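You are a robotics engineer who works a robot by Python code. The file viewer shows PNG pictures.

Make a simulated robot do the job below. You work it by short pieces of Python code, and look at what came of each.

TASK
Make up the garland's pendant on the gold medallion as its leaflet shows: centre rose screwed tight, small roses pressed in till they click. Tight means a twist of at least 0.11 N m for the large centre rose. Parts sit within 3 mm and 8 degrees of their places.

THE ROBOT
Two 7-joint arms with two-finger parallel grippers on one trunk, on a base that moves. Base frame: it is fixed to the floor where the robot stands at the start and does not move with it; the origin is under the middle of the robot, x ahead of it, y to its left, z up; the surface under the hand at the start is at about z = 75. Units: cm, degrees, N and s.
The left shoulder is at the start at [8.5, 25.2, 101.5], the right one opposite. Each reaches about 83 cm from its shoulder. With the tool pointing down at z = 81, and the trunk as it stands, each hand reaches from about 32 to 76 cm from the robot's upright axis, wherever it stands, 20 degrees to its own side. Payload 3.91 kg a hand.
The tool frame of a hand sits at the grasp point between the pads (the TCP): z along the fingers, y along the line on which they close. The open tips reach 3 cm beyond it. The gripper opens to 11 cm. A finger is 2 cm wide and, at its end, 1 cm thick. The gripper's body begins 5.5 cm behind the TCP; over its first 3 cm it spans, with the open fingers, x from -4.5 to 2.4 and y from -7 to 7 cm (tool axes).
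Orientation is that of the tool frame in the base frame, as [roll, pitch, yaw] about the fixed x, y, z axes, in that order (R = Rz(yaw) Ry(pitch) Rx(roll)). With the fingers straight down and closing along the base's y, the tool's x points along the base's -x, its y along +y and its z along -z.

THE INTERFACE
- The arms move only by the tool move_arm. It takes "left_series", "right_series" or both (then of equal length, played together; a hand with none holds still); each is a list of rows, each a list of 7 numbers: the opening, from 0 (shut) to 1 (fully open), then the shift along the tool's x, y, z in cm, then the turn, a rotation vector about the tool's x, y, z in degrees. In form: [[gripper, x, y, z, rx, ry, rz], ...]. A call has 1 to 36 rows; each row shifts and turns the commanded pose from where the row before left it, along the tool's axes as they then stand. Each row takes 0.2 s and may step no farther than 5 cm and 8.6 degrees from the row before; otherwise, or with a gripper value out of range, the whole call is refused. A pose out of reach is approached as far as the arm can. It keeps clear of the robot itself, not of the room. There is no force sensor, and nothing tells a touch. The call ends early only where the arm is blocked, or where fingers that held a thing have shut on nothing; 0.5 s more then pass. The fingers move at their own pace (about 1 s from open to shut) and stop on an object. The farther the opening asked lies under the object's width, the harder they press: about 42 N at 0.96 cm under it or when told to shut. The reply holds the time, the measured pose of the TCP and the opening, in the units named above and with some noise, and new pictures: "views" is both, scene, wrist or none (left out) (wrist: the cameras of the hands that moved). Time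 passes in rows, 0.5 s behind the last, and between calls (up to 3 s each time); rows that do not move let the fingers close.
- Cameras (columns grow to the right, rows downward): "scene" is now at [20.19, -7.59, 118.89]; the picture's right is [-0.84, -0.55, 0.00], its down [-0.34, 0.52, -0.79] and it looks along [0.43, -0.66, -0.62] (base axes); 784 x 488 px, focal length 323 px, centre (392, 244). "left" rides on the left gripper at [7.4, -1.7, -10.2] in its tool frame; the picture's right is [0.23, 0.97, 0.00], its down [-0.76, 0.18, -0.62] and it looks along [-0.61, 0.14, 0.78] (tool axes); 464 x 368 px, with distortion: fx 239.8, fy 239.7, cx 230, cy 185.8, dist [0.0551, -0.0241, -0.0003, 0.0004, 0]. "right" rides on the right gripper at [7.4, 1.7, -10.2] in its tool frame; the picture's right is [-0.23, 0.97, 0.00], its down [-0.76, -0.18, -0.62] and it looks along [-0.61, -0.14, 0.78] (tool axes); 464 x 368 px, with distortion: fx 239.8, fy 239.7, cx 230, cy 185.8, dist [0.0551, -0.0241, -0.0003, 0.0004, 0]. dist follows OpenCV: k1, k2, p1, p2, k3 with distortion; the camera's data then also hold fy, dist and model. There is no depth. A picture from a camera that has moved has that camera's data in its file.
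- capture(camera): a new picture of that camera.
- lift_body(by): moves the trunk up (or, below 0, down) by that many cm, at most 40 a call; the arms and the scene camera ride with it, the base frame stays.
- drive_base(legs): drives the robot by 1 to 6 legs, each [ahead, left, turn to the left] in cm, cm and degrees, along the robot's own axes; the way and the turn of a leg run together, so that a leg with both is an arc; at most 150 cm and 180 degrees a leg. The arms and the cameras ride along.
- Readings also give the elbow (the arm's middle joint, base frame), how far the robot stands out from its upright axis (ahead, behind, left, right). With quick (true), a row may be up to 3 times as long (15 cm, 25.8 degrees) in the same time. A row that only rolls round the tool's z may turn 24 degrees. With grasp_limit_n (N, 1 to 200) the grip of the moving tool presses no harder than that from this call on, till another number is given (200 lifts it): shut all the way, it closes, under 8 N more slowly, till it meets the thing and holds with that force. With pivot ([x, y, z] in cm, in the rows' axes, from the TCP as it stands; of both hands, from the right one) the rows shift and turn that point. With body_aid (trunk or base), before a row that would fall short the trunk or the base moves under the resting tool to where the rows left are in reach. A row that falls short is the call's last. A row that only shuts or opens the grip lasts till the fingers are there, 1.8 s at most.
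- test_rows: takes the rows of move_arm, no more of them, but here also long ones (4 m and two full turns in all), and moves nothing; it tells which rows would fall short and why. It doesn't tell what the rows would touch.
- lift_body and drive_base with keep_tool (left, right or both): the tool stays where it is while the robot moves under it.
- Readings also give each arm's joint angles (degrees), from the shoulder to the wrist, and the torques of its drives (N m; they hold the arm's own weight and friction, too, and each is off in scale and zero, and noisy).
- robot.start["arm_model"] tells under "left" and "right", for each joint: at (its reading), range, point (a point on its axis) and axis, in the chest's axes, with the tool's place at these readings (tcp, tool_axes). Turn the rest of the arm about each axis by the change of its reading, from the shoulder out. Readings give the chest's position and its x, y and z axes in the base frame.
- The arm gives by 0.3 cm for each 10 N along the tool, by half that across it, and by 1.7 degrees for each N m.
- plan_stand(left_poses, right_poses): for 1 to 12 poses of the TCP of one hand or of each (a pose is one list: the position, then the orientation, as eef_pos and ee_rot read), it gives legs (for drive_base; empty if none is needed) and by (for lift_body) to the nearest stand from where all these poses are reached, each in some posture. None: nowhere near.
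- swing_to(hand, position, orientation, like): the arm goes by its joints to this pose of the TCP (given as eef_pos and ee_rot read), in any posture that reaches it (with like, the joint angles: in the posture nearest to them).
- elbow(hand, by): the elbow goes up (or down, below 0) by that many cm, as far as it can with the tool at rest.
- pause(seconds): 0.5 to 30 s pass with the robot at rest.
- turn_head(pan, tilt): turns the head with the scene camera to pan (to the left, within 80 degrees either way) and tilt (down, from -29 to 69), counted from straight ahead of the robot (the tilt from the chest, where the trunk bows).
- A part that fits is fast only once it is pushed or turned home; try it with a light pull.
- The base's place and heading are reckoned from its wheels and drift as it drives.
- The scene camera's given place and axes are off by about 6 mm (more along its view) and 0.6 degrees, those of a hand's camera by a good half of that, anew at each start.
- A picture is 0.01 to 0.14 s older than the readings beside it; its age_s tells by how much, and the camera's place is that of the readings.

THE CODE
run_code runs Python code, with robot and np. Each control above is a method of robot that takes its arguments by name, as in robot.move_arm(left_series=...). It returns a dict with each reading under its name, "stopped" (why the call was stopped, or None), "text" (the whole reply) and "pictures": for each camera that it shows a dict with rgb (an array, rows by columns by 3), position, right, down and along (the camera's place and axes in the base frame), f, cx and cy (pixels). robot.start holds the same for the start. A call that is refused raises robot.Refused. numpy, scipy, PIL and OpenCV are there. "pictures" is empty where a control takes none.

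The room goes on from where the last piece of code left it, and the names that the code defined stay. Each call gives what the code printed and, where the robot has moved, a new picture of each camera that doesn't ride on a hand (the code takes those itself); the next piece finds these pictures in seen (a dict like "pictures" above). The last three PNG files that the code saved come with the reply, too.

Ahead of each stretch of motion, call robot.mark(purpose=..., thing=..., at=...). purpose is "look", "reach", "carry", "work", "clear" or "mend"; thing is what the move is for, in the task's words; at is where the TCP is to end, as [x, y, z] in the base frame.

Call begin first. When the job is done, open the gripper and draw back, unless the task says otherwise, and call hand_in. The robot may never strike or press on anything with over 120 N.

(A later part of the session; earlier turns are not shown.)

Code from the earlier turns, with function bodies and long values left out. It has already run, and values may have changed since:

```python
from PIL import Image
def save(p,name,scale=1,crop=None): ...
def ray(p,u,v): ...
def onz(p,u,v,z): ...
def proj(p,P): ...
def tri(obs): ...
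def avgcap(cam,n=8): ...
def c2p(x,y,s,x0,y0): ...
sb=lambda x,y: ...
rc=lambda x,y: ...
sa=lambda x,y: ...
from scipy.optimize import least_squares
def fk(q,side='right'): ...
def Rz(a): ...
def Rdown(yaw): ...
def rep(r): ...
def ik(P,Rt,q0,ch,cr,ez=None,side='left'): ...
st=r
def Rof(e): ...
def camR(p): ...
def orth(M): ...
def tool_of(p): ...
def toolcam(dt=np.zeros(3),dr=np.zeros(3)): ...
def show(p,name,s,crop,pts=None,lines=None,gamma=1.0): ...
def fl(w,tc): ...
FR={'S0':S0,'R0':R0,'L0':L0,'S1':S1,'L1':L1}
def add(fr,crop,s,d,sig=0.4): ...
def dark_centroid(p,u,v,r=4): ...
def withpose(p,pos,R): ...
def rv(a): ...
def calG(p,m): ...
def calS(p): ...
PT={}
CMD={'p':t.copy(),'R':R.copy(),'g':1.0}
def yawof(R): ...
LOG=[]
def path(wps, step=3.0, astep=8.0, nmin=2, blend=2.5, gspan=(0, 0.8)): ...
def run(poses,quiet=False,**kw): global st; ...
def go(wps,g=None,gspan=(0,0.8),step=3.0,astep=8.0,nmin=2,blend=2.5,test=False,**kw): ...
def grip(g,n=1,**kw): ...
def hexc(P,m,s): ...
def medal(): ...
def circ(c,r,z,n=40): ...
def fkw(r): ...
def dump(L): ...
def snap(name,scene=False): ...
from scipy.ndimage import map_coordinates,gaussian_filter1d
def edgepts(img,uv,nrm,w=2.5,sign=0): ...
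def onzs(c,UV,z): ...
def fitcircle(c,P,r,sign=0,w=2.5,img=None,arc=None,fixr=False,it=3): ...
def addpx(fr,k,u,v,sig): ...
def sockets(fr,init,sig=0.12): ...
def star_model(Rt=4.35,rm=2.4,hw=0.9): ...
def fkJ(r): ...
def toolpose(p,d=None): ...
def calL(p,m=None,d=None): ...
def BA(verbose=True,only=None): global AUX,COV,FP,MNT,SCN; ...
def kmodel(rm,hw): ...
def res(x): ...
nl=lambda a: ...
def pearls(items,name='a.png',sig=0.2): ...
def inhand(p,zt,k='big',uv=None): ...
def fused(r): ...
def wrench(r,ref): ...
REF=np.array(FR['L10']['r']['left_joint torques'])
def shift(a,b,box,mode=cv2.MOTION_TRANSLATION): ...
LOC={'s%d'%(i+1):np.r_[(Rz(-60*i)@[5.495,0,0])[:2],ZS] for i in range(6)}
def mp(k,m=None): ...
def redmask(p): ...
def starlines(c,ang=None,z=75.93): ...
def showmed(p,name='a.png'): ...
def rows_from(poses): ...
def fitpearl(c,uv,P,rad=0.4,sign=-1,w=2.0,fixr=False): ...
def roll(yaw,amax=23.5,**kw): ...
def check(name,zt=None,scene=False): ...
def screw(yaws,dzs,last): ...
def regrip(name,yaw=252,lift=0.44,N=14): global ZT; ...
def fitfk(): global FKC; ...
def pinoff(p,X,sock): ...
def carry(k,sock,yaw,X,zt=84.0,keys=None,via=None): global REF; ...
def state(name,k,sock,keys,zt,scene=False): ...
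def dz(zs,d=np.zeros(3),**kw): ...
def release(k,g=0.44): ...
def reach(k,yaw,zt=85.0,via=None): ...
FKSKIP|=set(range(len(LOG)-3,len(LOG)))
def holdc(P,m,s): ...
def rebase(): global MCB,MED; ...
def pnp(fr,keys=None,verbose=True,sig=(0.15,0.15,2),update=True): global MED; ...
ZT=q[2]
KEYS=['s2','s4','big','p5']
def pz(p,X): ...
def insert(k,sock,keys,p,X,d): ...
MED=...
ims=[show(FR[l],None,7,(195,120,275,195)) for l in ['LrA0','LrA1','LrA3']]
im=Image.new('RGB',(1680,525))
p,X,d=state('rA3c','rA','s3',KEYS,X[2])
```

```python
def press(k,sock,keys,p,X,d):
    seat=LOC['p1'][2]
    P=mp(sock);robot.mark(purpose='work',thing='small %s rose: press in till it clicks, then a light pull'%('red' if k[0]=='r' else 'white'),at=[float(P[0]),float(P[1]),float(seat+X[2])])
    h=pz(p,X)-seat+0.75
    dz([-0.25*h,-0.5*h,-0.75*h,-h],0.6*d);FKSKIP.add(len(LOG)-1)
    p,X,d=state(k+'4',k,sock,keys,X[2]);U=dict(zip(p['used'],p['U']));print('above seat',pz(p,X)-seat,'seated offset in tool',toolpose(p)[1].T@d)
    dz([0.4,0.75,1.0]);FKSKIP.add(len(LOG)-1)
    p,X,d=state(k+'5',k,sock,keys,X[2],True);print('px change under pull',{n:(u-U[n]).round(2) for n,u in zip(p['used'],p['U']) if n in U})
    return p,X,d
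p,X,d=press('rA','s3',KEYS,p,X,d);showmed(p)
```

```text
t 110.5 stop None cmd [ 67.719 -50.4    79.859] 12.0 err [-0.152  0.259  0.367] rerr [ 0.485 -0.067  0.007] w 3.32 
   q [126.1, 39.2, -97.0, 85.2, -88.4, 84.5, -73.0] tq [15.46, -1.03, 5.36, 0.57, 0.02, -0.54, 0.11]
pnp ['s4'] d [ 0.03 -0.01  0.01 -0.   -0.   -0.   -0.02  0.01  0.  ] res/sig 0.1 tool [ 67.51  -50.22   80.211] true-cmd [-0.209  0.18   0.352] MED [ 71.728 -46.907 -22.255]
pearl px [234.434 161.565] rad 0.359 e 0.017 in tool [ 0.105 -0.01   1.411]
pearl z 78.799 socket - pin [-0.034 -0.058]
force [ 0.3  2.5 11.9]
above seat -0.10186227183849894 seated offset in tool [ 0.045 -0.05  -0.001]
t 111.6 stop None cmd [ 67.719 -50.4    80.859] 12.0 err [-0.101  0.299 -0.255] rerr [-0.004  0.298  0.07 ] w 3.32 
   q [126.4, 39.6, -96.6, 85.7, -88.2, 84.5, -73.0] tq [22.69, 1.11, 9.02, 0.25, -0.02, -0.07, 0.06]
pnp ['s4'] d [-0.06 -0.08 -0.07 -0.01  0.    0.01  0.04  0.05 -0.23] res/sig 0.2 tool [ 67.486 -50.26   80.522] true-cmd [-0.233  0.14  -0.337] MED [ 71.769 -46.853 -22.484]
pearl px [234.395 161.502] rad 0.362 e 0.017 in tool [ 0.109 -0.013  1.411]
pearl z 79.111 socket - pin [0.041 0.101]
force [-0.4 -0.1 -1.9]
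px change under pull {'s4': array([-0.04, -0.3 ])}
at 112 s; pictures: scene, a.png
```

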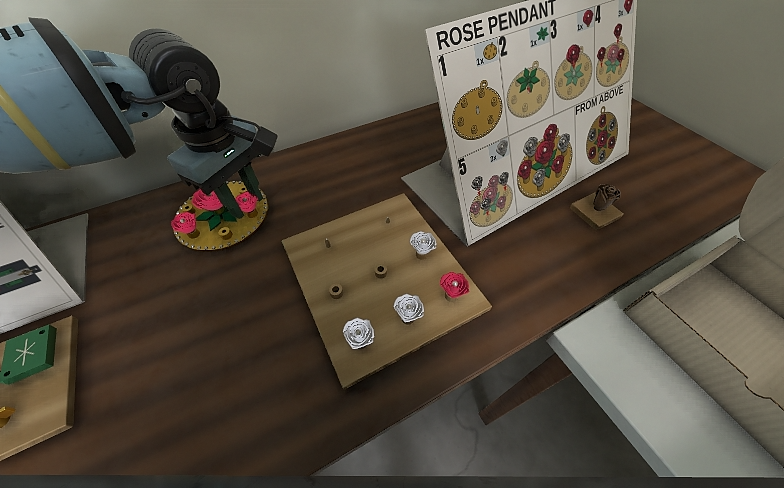

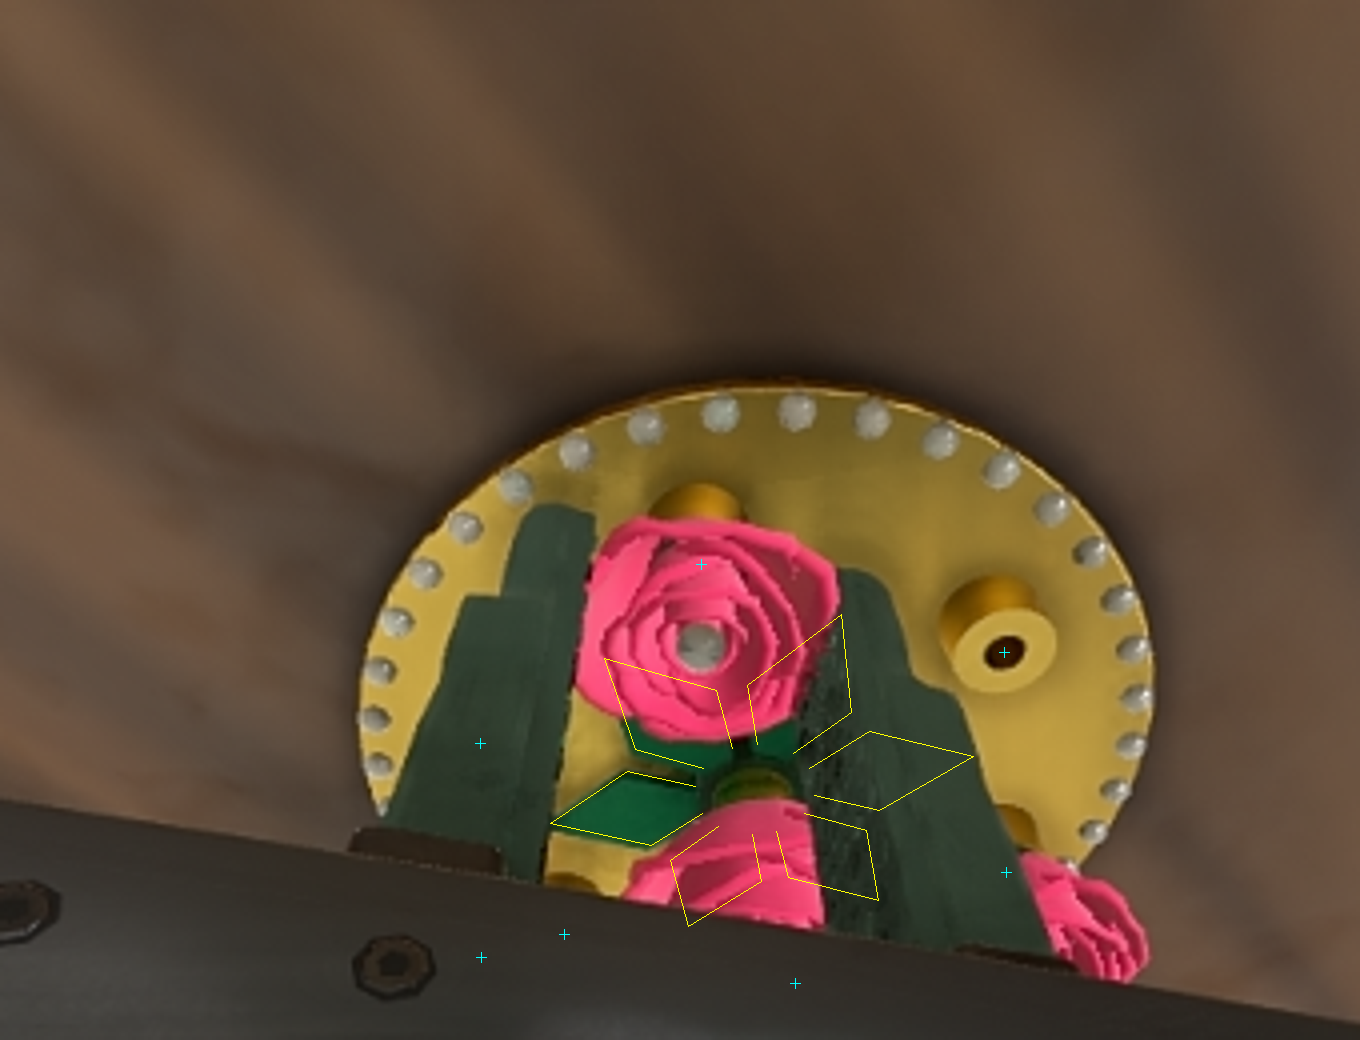

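```python
print('relative shift under pull',shift(FR['LrA4'],FR['LrA5'],(210,97,310,128)))
b=CMD['p']+[0,0,-0.38];run([(b,CMD['yaw'],CMD['g'])],quiet=True)
release('rA')
p=snap('rA6');pnp('LrA6',['s4','p3'],sig=(0.1,0.1,0.5))
OFF=np.array([-0.12,0.1,-0.2])
p,X=reach('rC',-12)
show(p,'a.png',3,(0,0,464,280),pts=proj(calL(p),[PT[k] for k in ['rC','wA','wB','wC','peg','hB']]),gamma=0.9)
show(FR['SrC0'],'b.png',9,(150,160,280,260),gamma=0.7)
```

```text
relative shift under pull (array([-0.18, -0.15]), 0.984)
t 112.9 stop None cmd [ 67.719 -50.4    80.479] 12.0 err [-0.154  0.227 -0.268] rerr [ 0.409  0.019 -0.061] w 4.85 
   q [126.1, 39.3, -96.8, 85.4, -88.4, 84.6, -73.0] tq [21.56, 0.71, 8.35, 0.54, 0.03, -0.15, 0.12]
pnp ['s4', 'p3'] d [ 0.03  0.01  0.03  0.    0.    0.   -0.07 -0.03 -0.21] res/sig 0.2 tool [ 67.527 -50.148  80.273] true-cmd [-0.191  0.252 -0.206] MED [ 71.699 -46.884 -22.692]
17 every row is in reach
t 117.3 stop None cmd [ 32.92  -59.465  81.405] -12.0 err [-0.043  0.061 -0.238] rerr [-0.02   0.253 -0.116] w 5.51 
   q [128.0, 0.8, -95.9, 93.4, -87.0, 83.7, -50.7] tq [19.8, 1.25, 8.06, 0.01, 0.09, 0.0, 0.06]
tool [ 32.793 -59.313  81.236] zt 1.5309960917767143
pearl px [232.141 160.929] rad 0.355 e 0.007 in tool [ 0.042 -0.127  1.531]
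model [-0.025 -0.047  1.531]
at 117 s; pictures: scene, a.png, b.png
```

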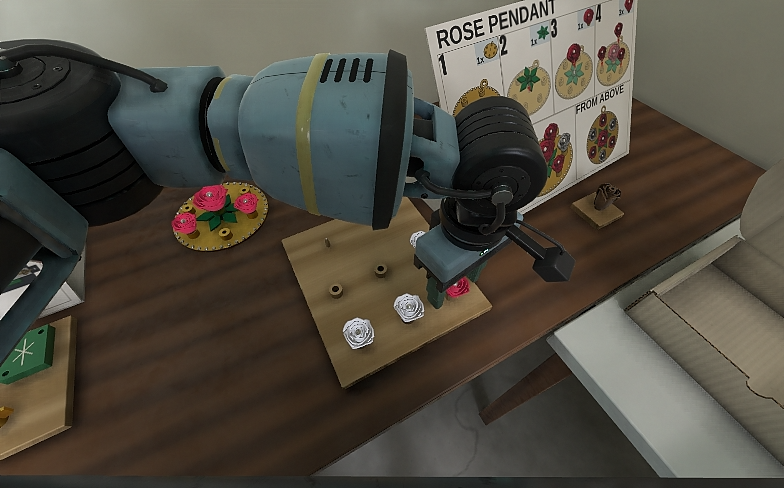

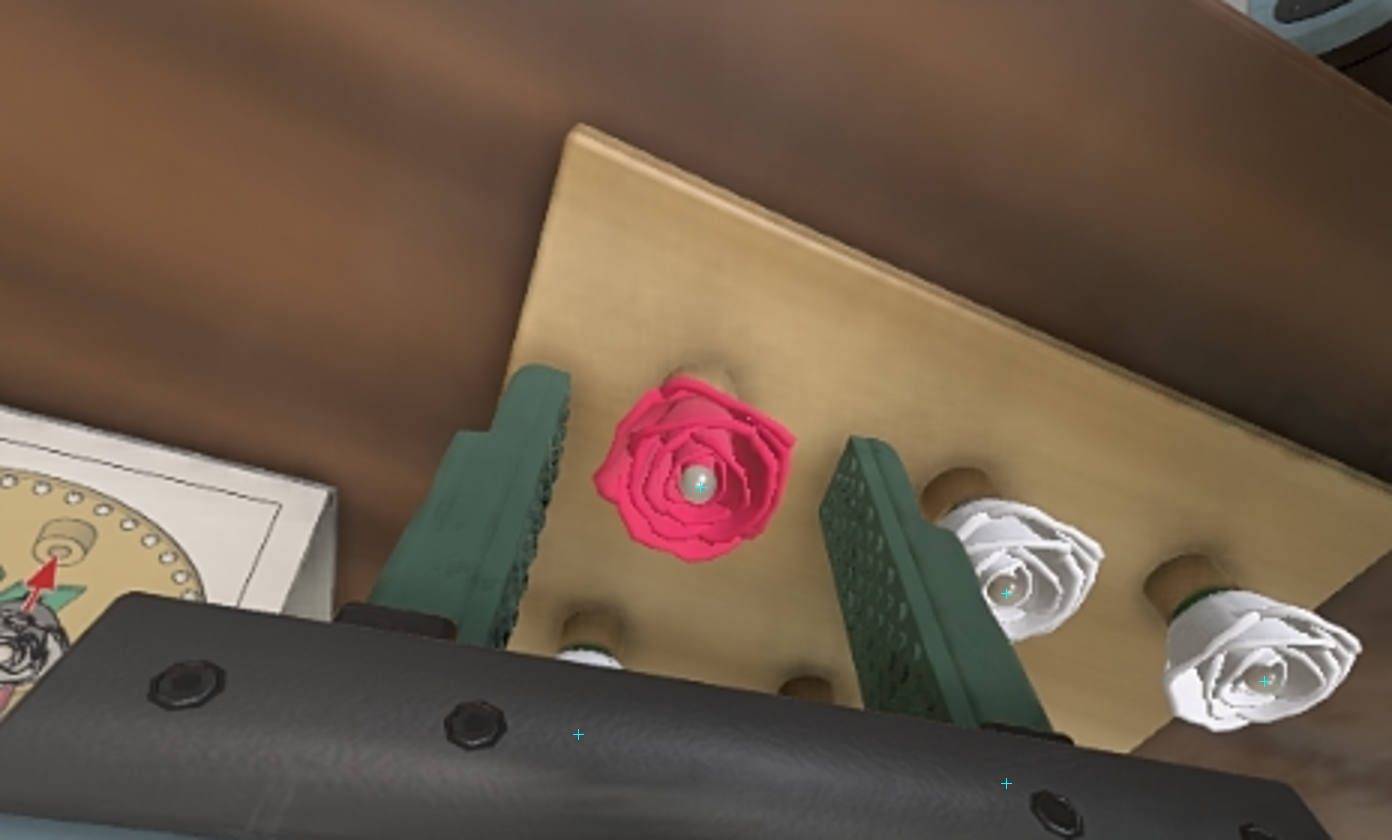

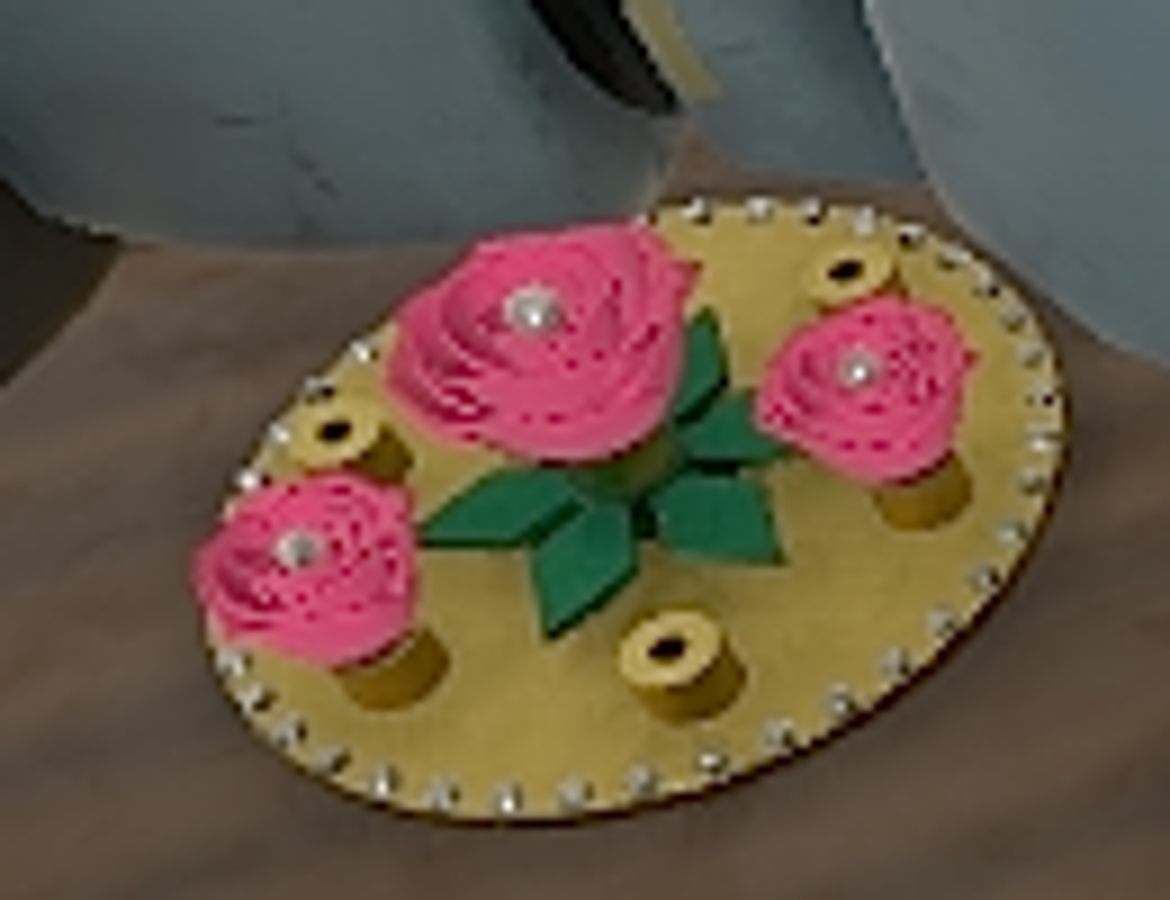

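```python
pearls([('LrC0','rC'),('LrC0','wB'),('LrC0','wC')],'c.png',0.2)
import io,contextlib
def quietBA():
    s=io.StringIO()
    with contextlib.redirect_stdout(s): BA(only=['wA','wB','wC','rC'])
    L=s.getvalue().splitlines();print('\n'.join([l for l in L[-10:] if not l.startswith('fing')]));rebase()
quietBA()
def take(k):
    global ZT
    t,R=toolpose(FR['L'+k+'0']);q=R.T@(PT[k]-t);ZT=q[2];print('tool',t,'rose in tool',q)
    assert abs(q[0])<0.35 and abs(q[1])<0.3
    d=R@[0.7*q[0],q[1]+0.012,0];d[2]=0
    if np.linalg.norm(d)>0.05: run([(CMD['p']+d,CMD['yaw'],0.44),(CMD['p']+d,CMD['yaw'],0.15)],grasp_limit_n=25)
    else: grip(0.15,grasp_limit_n=25)
    p=snap(k+'1');ZT+=fkw(st)[0][2]-fkw(FR['L'+k+'0']['r'])[0][2];return inhand(p,ZT,k)
X=take('rC')
def carry(k,sock,yaw,X,zt=84.0,keys=None,via=None):
    R=Rdown(yaw);P=mp(sock)-R@[X[0],X[1],0]+[0,0,X[2]+2.385+1.05]
    robot.mark(purpose='carry',thing='small %s rose to its socket on the medallion'%('red' if k[0]=='r' else 'white'),at=[float(P[0]),float(P[1]),float(P[2]-0.7)])
    tg=P-OFF;s=CMD['p'].copy();s[2]=zt;u=(s-tg)[:2];u/=np.linalg.norm(u)
    W=[(s,None)]+(via or [])+[([tg[0]+0.1*u[0],tg[1]+0.1*u[1],zt],yaw),(tg+[0,0,0.75],yaw)]
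    Y=path(W,2.8,8.5,2,1.4);poses=[(y[:3],y[3],CMD['g']) for y in Y]+[(tg+[0,0,z],yaw,CMD['g']) for z in (0.3,0.1,0)]
    print(len(poses),robot.test_rows(left_series=rows_from(poses))['text']);run(poses)
    global REF
    REF=np.array(st['left_joint torques'])
    p=snap(k+'2',True);pnp('L'+k+'2',keys,sig=(0.07,0.07,0.4));X=inhand(p,X[2],k)
    return p,X,pinoff(p,X,sock)
OFF=np.array([-0.2,0.13,-0.22]);KEYS=['s2','s6','big','p5','p3']
p,X,d=carry('rC','s1',-22,X,zt=86.4,keys=KEYS)
showmed(p);show(FR['SrC2'],'b.png',5,(100,40,320,260),gamma=0.7)
```

```text
LrC0 rC [232.136 160.948] [-1.075 -1.227] 0.355 0.007
LrC0 wB [335.093 196.393] [-0.091 -1.095] 0.35 0.018
LrC0 wC [421.26 226.01] [ 0.189 -0.813] 0.35 0.029
LrA0 rms 0.06 [-0.   -0.03  0.01  0.    0.01  0.02] []
SrB2 rms 0.13  []
LrC0 rms 0.07 [ 0.03  0.02  0.01  0.   -0.   -0.01] []
cost 59.8 mount [-0.218 -0.213  0.162  0.164  0.147 -0.22 ] +- [0.027 0.02  0.046 0.052 0.065 0.066]
scene [-0.185  0.28   0.074 -0.035 -0.308  0.085] odo [ 0.437 -0.127  0.054]
rC [ 32.786 -59.41   79.675] [0.03 0.03 0.05]
wB [ 35.283 -52.844  79.682] [0.03 0.03 0.05]
wC [ 37.77  -46.294  79.694] [0.04 0.04 0.05]
wA [ 40.269 -62.252  79.667] [0.03 0.03 0.05]
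tool [ 32.833 -59.303  81.246] rose in tool [ 0.017 -0.112  1.572]
t 118.6 stop None cmd [ 32.887 -59.56   81.405] -12.0 err [-0.068  0.243 -0.044] rerr [-0.092  0.07  -0.113] w 3.35 
   q [128.0, 0.7, -95.9, 93.2, -87.0, 83.8, -50.8] tq [19.5, 0.16, 8.13, 0.15, 0.05, -0.03, 0.1]
pearl px [233.913 161.768] rad 0.352 e 0.007 in tool [-0.015 -0.002  1.575]
24 every row is in reach
t 123.7 stop None cmd [ 76.96  -49.132  81.743] -22 err [-0.011 -0.001 -0.307] rerr [ 0.204  0.146 -0.175] w 3.35 
   q [124.9, 38.7, -93.3, 66.6, -88.5, 87.5, -125.2] tq [23.03, -0.55, 7.22, 0.31, 0.03, -0.1, 0.06]
pnp ['s2', 's6', 'big'] d [-0.05  0.03  0.05 -0.03  0.03 -0.    0.07 -0.04  0.11] res/sig 1.2 tool [ 76.941 -49.175  81.589] true-cmd [-0.019 -0.043 -0.154] MED [ 71.77  -46.93  -22.586]
pearl px [234.357 162.132] rad 0.347 e 0.013 in tool [-0.033  0.028  1.575]
pearl z 80.014 socket - pin [-0.125  0.102]
at 124 s; pictures: scene, c.png, a.png, b.png
```

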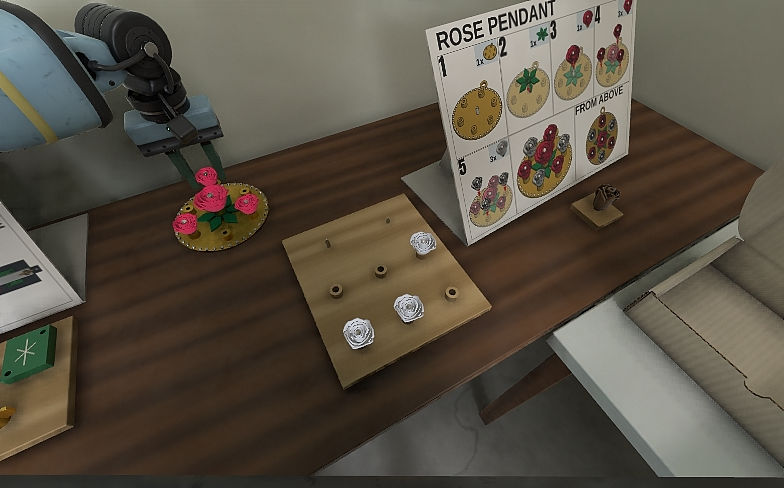

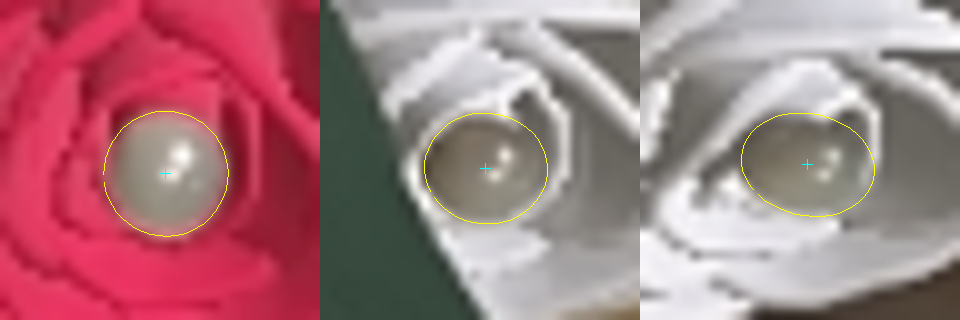

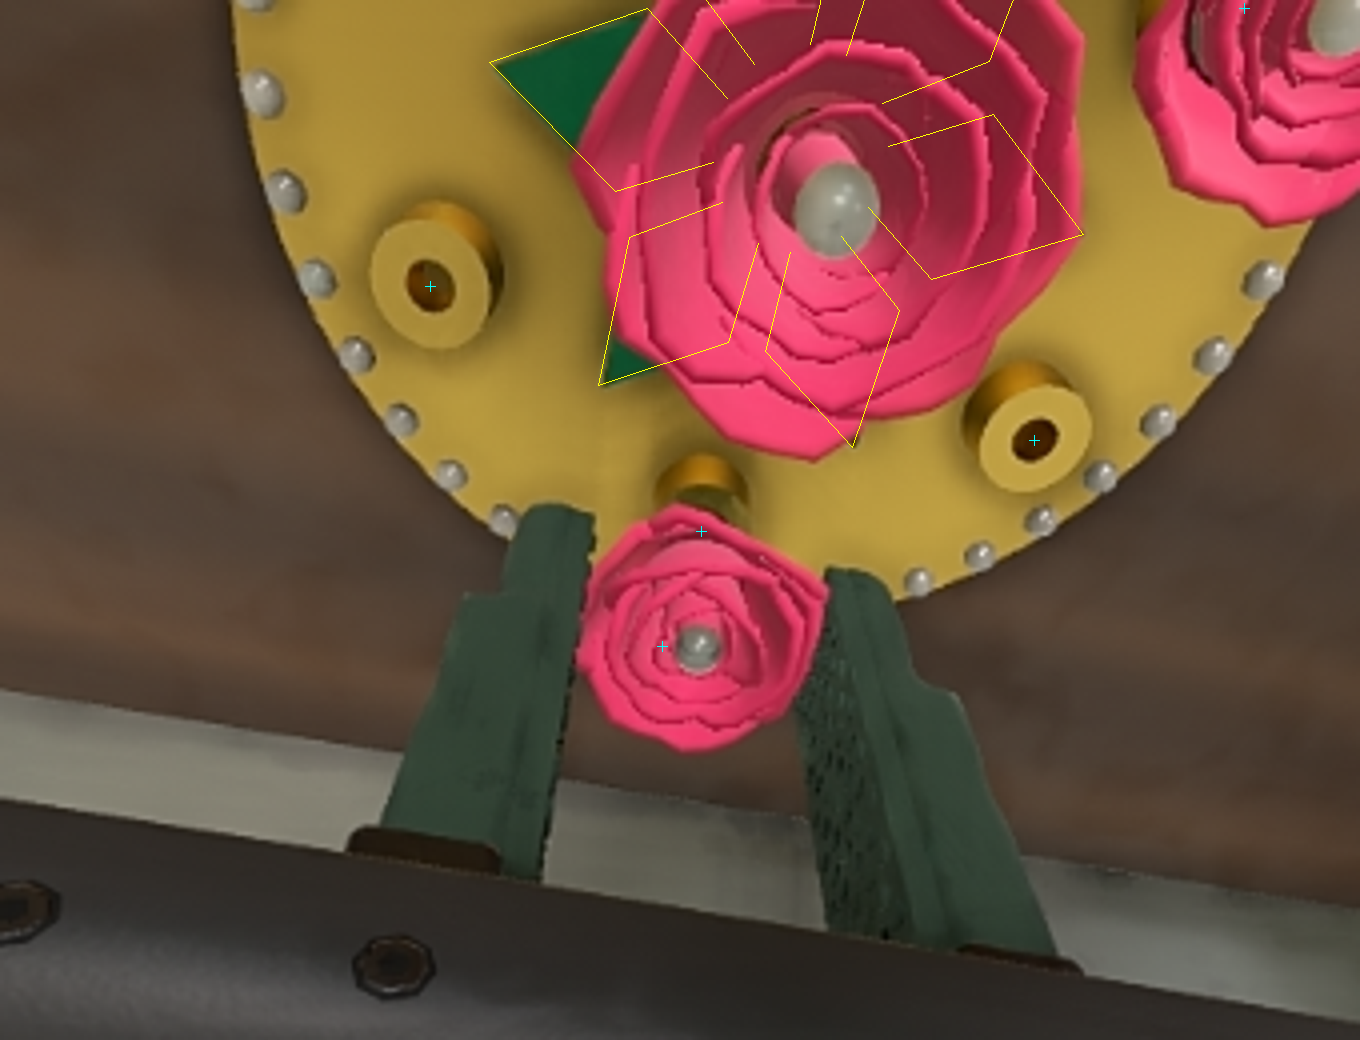

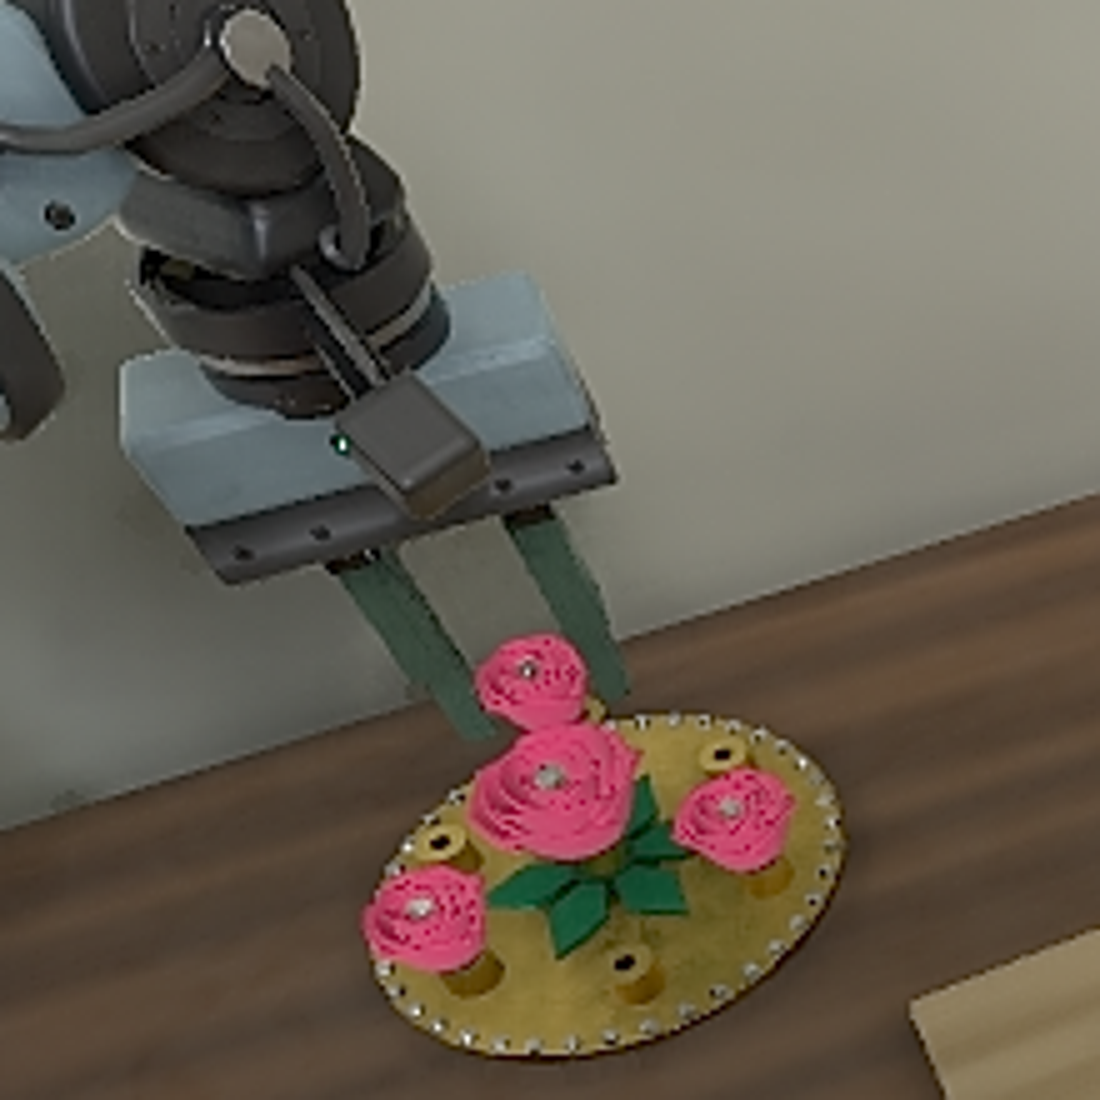

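```python
def pinoff(p,X,sock):
    t,R=toolpose(p);pe=t+R@X;pin=t+R@[X[0],0.5*(X[1]-0.015),X[2]+3.05];d=mp(sock)-pin
    print('pearl above seat',round(pe[2]-LOC['p1'][2],3),'socket - pin',d[:2]);return np.r_[d[:2],0]
def insert(k,sock,keys,p,X,d):
    seat=LOC['p1'][2];h=max(pz(p,X)-(seat+0.8),0.03)
    dz([-0.5*h,-0.85*h,-h],0.9*d)
    p,X,d=state(k+'3',k,sock,keys,X[2])
    h=pz(p,X)-(seat+0.35)
    dz([-0.1*h,-0.35*h,-0.7*h,-h],0.85*d)
    p,X,d=state(k+'3b',k,sock,keys,X[2])
    ok=pz(p,X)<seat+0.52
    print('FREE' if ok else 'NOT FREE');return p,X,d,ok
d=pinoff(p,X,'s1')
p,X,d,ok=insert('rC','s1',KEYS,p,X,d)
if ok: p,X,d=press('rC','s1',KEYS,p,X,d)
showmed(p)
```

```text
pearl above seat 1.116 socket - pin [-0.118  0.123]
t 124.5 stop None cmd [ 76.854 -49.021  81.428] -22 err [-0.222 -0.032 -0.202] rerr [ 0.215  0.23  -0.27 ] w 3.35 
   q [124.6, 39.1, -93.3, 67.5, -88.6, 87.1, -124.7] tq [22.81, 0.8, 7.09, 0.53, 0.0, -0.07, 0.12]
pnp ['s2', 's6', 'big'] d [-0.04  0.02  0.03 -0.02  0.   -0.    0.02 -0.02  0.03] res/sig 0.7 tool [ 76.737 -49.083  81.255] true-cmd [-0.117 -0.062 -0.173] MED [ 71.794 -46.946 -22.56 ]
pearl px [234.229 161.693] rad 0.367 e 0.009 in tool [-0.006  0.014  1.575]
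pearl above seat 0.781 socket - pin [0.142 0.02 ]
force [-0.2 -0.3  0.3]
t 125.5 stop None cmd [ 76.974 -49.004  80.996] -22 err [-0.022 -0.043 -0.141] rerr [ 0.215  0.23  -0.229] w 3.35 
   q [124.3, 38.9, -93.4, 67.0, -88.7, 86.8, -125.0] tq [23.13, -0.08, 7.17, 0.59, -0.06, -0.1, 0.11]
pnp ['s2', 's6', 'big'] d [-0.02  0.03 -0.02 -0.02  0.01 -0.    0.01 -0.02 -0.  ] res/sig 0.6 tool [ 76.893 -49.107  80.877] true-cmd [-0.081 -0.103 -0.119] MED [ 71.805 -46.964 -22.562]
pearl px [234.467 162.405] rad 0.334 e 0.019 in tool [-0.05   0.039  1.575]
pearl above seat 0.404 socket - pin [-0.049  0.028]
force [-0.4 -0.1 -0. ]
FREE
t 126.5 stop None cmd [ 76.945 -48.987  79.843] -22 err [-0.054 -0.     0.563] rerr [-0.301  0.082 -0.137] w 3.35 
   q [125.0, 39.0, -95.6, 67.1, -87.4, 85.0, -125.1] tq [14.0, -2.26, 3.45, 0.36, -0.07, -0.51, 0.21]
pnp ['s2', 's6', 'big'] d [ 0.02 -0.07  0.1  -0.03  0.02  0.   -0.02  0.05  0.06] res/sig 0.9 tool [ 76.862 -49.027  80.434] true-cmd [-0.083 -0.04   0.591] MED [ 71.79  -46.917 -22.505]
pearl px [234.566 162.164] rad 0.346 e 0.021 in tool [-0.032  0.041  1.575]
pearl above seat -0.04 socket - pin [-0.018  0.028]
force [-0.7  2.3 15.7]
above seat -0.039646681020414576 seated offset in tool [ 0.027  0.019 -0.   ]
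t 127.4 stop None cmd [ 76.945 -48.987  80.843] -22 err [-0.194 -0.055 -0.417] rerr [ 0.187  0.081 -0.153] w 3.35 
   q [125.3, 39.1, -95.6, 67.5, -87.5, 85.5, -124.8] tq [24.63, -0.41, 7.45, -0.01, -0.04, 0.11, 0.12]
pnp ['s2', 's6', 'big', 'p5'] d [ 0.07  0.    0.06 -0.16  0.11  0.   -0.05 -0.   -0.09] res/sig 3.9 tool [ 76.811 -49.047  80.436] true-cmd [-0.134 -0.059 -0.406] MED [ 71.74  -46.917 -22.596]
pearl px [234.559 162.272] rad 0.341 e 0.02 in tool [-0.04   0.042  1.575]
pearl above seat -0.037 socket - pin [-0.023  0.021]
force [-0.2 -1.2 -2.5]
px change under pull {'s2': array([ 0.01, -0.11]), 's6': array([-0.04,  0.18]), 'big': array([-0.41, -0.33])}
at 127 s; pictures: scene, a.png
```

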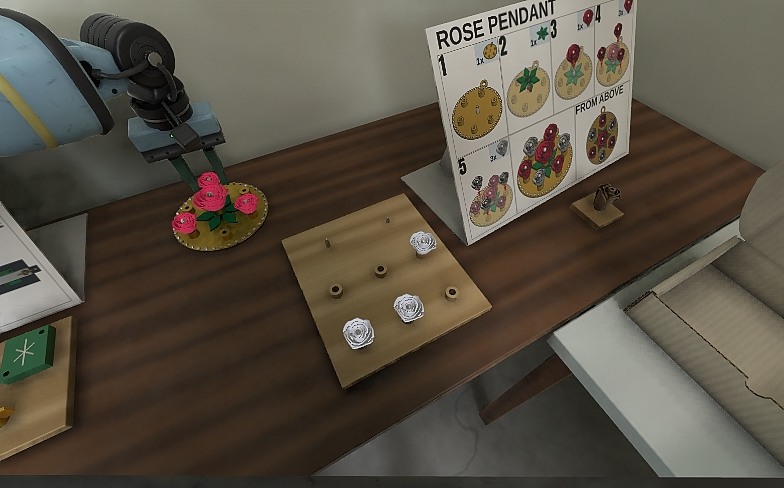

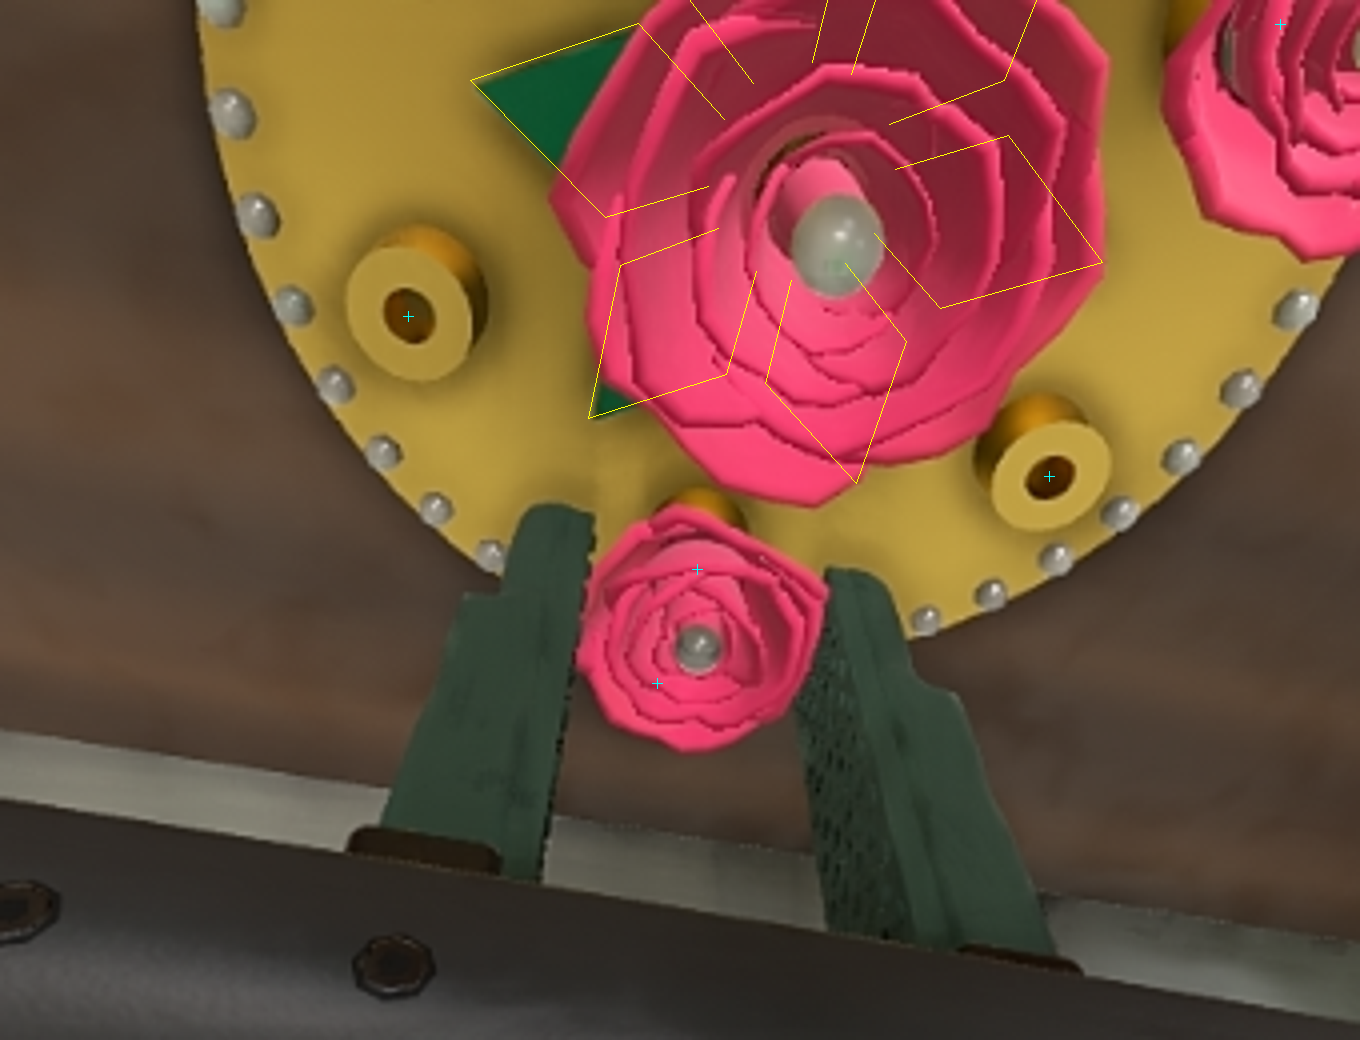

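```python
print('hand rise in pull',fkw(FR['LrC5']['r'])[0]-fkw(FR['LrC4']['r'])[0],fkw(FR['LrB6']['r'])[0]-fkw(FR['LrB5']['r'])[0])
def fitsph(c,uv,P,rad,img,sign=-1,w=2.0,fixr=False):
    dist=np.linalg.norm(P-c['position']);a=np.linspace(0,2*np.pi,36,endpoint=False)
    for k in range(3):
        o,d=ray(c,*uv);C=o+d*dist;e1=np.cross(d,[0.3,0.1,1.]);e1/=np.linalg.norm(e1);e2=np.cross(d,e1)
        U=proj(c,C+rad*(np.cos(a)[:,None]*e1+np.sin(a)[:,None]*e2));n=U-proj(c,C);n/=np.linalg.norm(n,axis=1)[:,None]
        e,g=edgepts(img,U,n,w if k==0 else 1.2,sign)
        D=np.array([ray(c,*q)[1] for q in e]);X=np.stack([D@e1,D@e2],1)/(D@d)[:,None]*dist;r0=rad
        s=least_squares(lambda x:np.r_[np.linalg.norm(X-x[:2],axis=1)-x[2],(x[2]-r0)*(30 if fixr else 1e-3)],[0,0,rad],loss='cauchy',f_scale=0.03)
        uv=proj(c,C+s.x[0]*e1+s.x[1]*e2)[0];rad=s.x[2]
    return uv,rad,np.median(np.abs(s.fun)),np.percentile(g,15)
def greyimg(p):
    a=np.asarray(p['rgb'],float);return 100*a[...,2]/(a[...,0]+a[...,1]+60)
dat=[]
mc,_,ang=medal()
for f in ['L5','L6','L10']:
    c=calL(FR[f]);g=greyimg(c);aa=np.arange(0,360,0.25);U=proj(c,[mc+Rz(a+ang)@[7.42,0,-1.1] for a in aa]);ok=(U[:,1]>8)&(U[:,1]<130)
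    v=map_coordinates(g,[U[ok,1],U[ok,0]],order=1);v-=v.mean()
    sp=[(abs((v*np.exp(1j*np.radians(n*aa[ok]))).mean()),n,np.degrees(np.angle((v*np.exp(1j*np.radians(n*aa[ok]))).mean()))/n) for n in range(30,50)];print(f,max(sp))
    _,NB,ph=max(sp)
    for i in range(NB):
        P=mc+Rz(ang+ph+360*i/NB)@[7.42,0,-1.1];uv=proj(c,P)[0]
        if 10<uv[1]<135:
            uv,rad,e,gm=fitsph(c,uv,P,0.26,g,w=3)
            if e<0.02 and gm>1.5: dat.append((f,ph+360*i/NB,uv,rad,e,gm))
print(len(dat),np.median([d_[3] for d_ in dat]),np.median([d_[5] for d_ in dat]))
step=360/NB;ph0=round(ph/(step/2))*step/2
s=least_squares(lambda x:np.concatenate([proj(calL(FR[f]),mc+Rz(ang+round((a-ph0)/step)*step+ph0+x[2])@[x[0],0,x[1]])[0]-uv for f,a,uv,*_ in dat]),[7.42,-1.1,0],loss='soft_l1',f_scale=0.3)
print(s.x,ph0,np.std(s.fun));BEAD=s.x.copy()
```

```text
hand rise in pull [-0.098 -0.076  0.04 ] [ 0.087 -0.041  0.129]
L5 (np.float64(6.291336255909541), 40, np.float64(0.044150965658625134))
L6 (np.float64(6.274794276174926), 40, np.float64(0.028518616017671687))
L10 (np.float64(6.374058845094026), 40, np.float64(0.0443931323607792))
46 0.24576336197368606 5.987196074134653
[ 7.468 -0.985  0.025] 0.0 0.1491039590012115
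at 127 s; pictures: none, as the robot has not moved
```

```python
for i in range(40): LOC['b%d'%i]=Rz(9*i)@[BEAD[0],0,0]+[0,0,LOC['s1'][2]+BEAD[1]]
for i in range(1,7): LOC['p%d'%i]=LOC['s%d'%i]+[0,0,2.36]
def pnp(fr,keys=None,verbose=True,sig=(0.15,0.15,2),update=True):
    global MED
    p=FR[fr];p.pop('d',None);c=calL(p);t,R=toolpose(p);U=[];used=[];sg=[];g=greyimg(p)
    for k in list(keys)+['b%d'%i for i in range(40)]:
        uv=proj(c,mp(k))[0];q=R.T@(mp(k)-t)
        if not(14<uv[0]<450 and 16<uv[1]<228): continue
        if k=='big' or k[0]=='p':
            r0=0.448 if k=='big' else 0.35
            uv,r,e,_=fitpearl(c,uv,mp(k),r0,w=3.5)
            if abs(r-r0)<0.02 and e<0.012: U.append(uv);used.append(k);sg.append(0.3)
        elif k[0]=='b':
            uv,r,e,gm=fitsph(c,uv,mp(k),0.246,g,w=3)
            if abs(r-0.246)<0.02 and e<0.015 and gm>3: U.append(uv);used.append(k);sg.append(0.2)
        else:
            r0=0.575 if k=='loop' else 0.445 if int(k[1])%2 else 0.346
            P,r,e=fitcircle(c,mp(k),r0,sign=1,w=4,it=4)
            if abs(r-r0)<0.025 and e<0.014: U.append(proj(c,P)[0]);used.append(k);sg.append(0.1)
    p['used']=used;p['U']=U
    if not U: print('no sockets');return t
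    U=np.array(U);sg=np.array(sg)[:,None]
    s=least_squares(lambda d:np.r_[((proj(calL(p,d=d[:6]),[mp(k,MED+d[6:]) for k in used])-U)/sg).ravel(),d[:3]/0.08,d[3:6]/0.08,d[6:]/sig],np.zeros(9),loss='soft_l1',f_scale=2)
    p['d']=s.x[:6];t=toolpose(p)[0];p['dm']=s.x[6:]
    if update: MED=MED+s.x[6:]
    if verbose: print('pnp',len(used),[k for k in used if k[0]!='b' or k=='big'],'d',s.x.round(2),'res/sig',np.abs(s.fun[:-9]).max().round(1),'true-cmd',t-p['r']['cmd']['p'],'MED',MED)
    return t
M_=MED.copy()
for f,k,sk,ky,zt in [('LrB5','rB','s5',['s4','s6','big'],1.36),('LrA3','rA','s3',['s4'],1.411),('LrA3b','rA','s3',['s4'],1.411),('LrA4','rA','s3',['s4'],1.411),('LrC4','rC','s1',['s2','s6','big'],1.575)]:
    pnp(f,ky,verbose=False,sig=(0.1,0.1,0.5));X_=inhand(FR['L'+k+'1'],zt,k);print(f,'offset in tool',toolpose(FR[f])[1].T@pinoff(FR[f],X_,sk))
KEYS=['s2','s6','big']
dz([0.12,0.22]);FKSKIP.add(len(LOG)-1)
U=dict(zip(FR['LrC4']['used'],FR['LrC4']['U']))
p,X,d=state('rC6','rC','s1',KEYS,1.575)
print('hand rise',fkw(st)[0]-fkw(FR['LrC4']['r'])[0],'px change',np.mean([u-U[n] for n,u in zip(p['used'],p['U']) if n in U],0))
```

```text
pearl px [234.269 164.857] rad 0.362 e 0.011 in tool [-0.078  0.032  1.36 ]
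pearl above seat 0.004 socket - pin [ 0.015 -0.027]
LrB5 offset in tool [ 0.024 -0.019 -0.   ]
pearl px [234.561 161.48 ] rad 0.344 e 0.011 in tool [0.114 0.002 1.411]
pearl above seat 0.686 socket - pin [0.029 0.055]
LrA3 offset in tool [-0.04   0.047  0.   ]
pearl px [234.561 161.48 ] rad 0.344 e 0.011 in tool [0.114 0.002 1.411]
pearl above seat 0.647 socket - pin [0.024 0.012]
LrA3b offset in tool [-0.026  0.006  0.   ]
pearl px [234.561 161.48 ] rad 0.344 e 0.011 in tool [0.114 0.002 1.411]
pearl above seat -0.077 socket - pin [-0.044 -0.049]
LrA4 offset in tool [ 0.053 -0.038 -0.   ]
pearl px [233.913 161.766] rad 0.352 e 0.007 in tool [-0.015 -0.002  1.575]
pearl above seat -0.011 socket - pin [0.005 0.044]
LrC4 offset in tool [ 0.012  0.043 -0.   ]
t 128.2 stop None cmd [ 76.945 -48.987  81.063] -22 err [-0.002  0.019 -0.191] rerr [ 0.096  0.123 -0.148] w 3.34 
   q [125.5, 39.0, -95.5, 67.3, -87.5, 85.8, -124.9] tq [24.93, -0.61, 7.97, -0.08, 0.18, 0.12, 0.07]
pnp 16 ['s2', 's6', 'big'] d [ 0.02  0.03 -0.22  0.08  1.37 -0.   -0.01 -0.01 -0.04] res/sig 2.6 true-cmd [-0.102 -0.012 -0.609] MED [ 71.743 -46.887 -22.535]
pearl px [234.142 161.623] rad 0.371 e 0.011 in tool [-0.003  0.008  1.575]
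pearl above seat 0.005 socket - pin [ 0.091 -0.008]
force [ 0.8 -1.  -3.6]
hand rise [-0.023 -0.094  0.305] px change [-0.635  0.964]
at 128 s; pictures: scene
```

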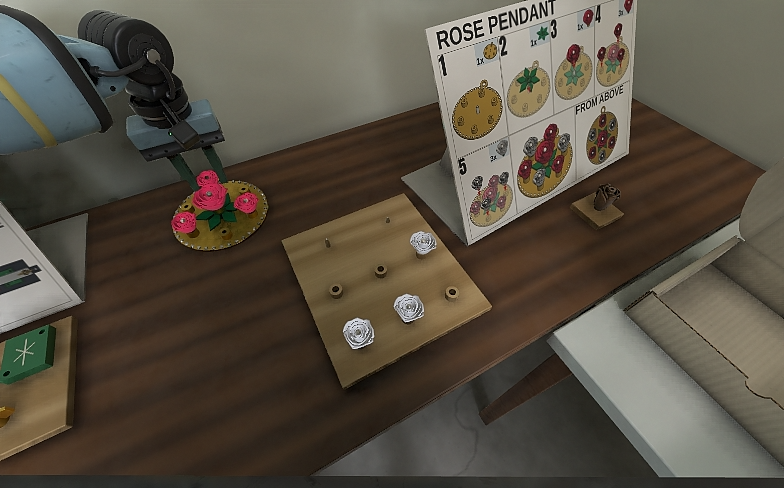

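```python
dz([-0.3,-0.5],quiet=True)
release('rC')
p=snap('rC7');pnp('LrC7',KEYS+['p1'],sig=(0.1,0.1,0.5))
c=calL(p);uv,r_,e,_=fitpearl(c,proj(c,mp('p1'))[0],mp('p1'),0.35);print('p1 off',onz(c,*uv,mp('p1')[2])-mp('p1'),r_,e)
OFF=np.array([-0.1,0.08,-0.17])
p,X=reach('wA',-30,zt=85.8)
show(p,'a.png',3,(0,0,464,280),pts=proj(calL(p),[PT[k] for k in ['wA','wB','wC','peg','hB']]),gamma=0.9)
show(FR['SwA0'],'b.png',9,(150,160,280,260),gamma=0.7)
```

```text
t 130.8 stop None cmd [ 76.945 -48.987  80.563] -22 err [-0.115  0.035 -0.212] rerr [-0.014  0.153 -0.028] w 4.9 
   q [125.1, 39.1, -95.5, 67.4, -87.6, 85.4, -124.7] tq [23.5, 0.75, 7.46, 0.44, 0.04, 0.05, 0.12]
pnp 17 ['s2', 's6', 'big', 'p1'] d [ 0.01  0.    0.16 -0.03 -0.01 -0.01 -0.02 -0.01  0.48] res/sig 2.1 true-cmd [-0.148  0.006 -0.129] MED [ 71.723 -46.895 -22.05 ]
p1 off [0.015 0.006 0.   ] 0.35420138233565623 0.011703595862300076
19 every row is in reach
t 135.0 stop None cmd [ 40.369 -62.332  81.337] -30.0 err [-0.187  0.342 -0.206] rerr [ 0.046 -0.184 -0.247] w 5.47 
   q [126.1, 5.2, -95.1, 84.7, -88.1, 85.3, -81.7] tq [20.76, -0.02, 7.98, 0.07, -0.09, -0.14, 0.05]
tool [ 40.172 -62.091  81.161] zt 1.494028821428813
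pearl px [231.286 164.468] rad 0.348 e 0.006 in tool [-0.177 -0.118  1.494]
model [-0.164 -0.094  1.494]
at 135 s; pictures: scene, a.png, b.png
```

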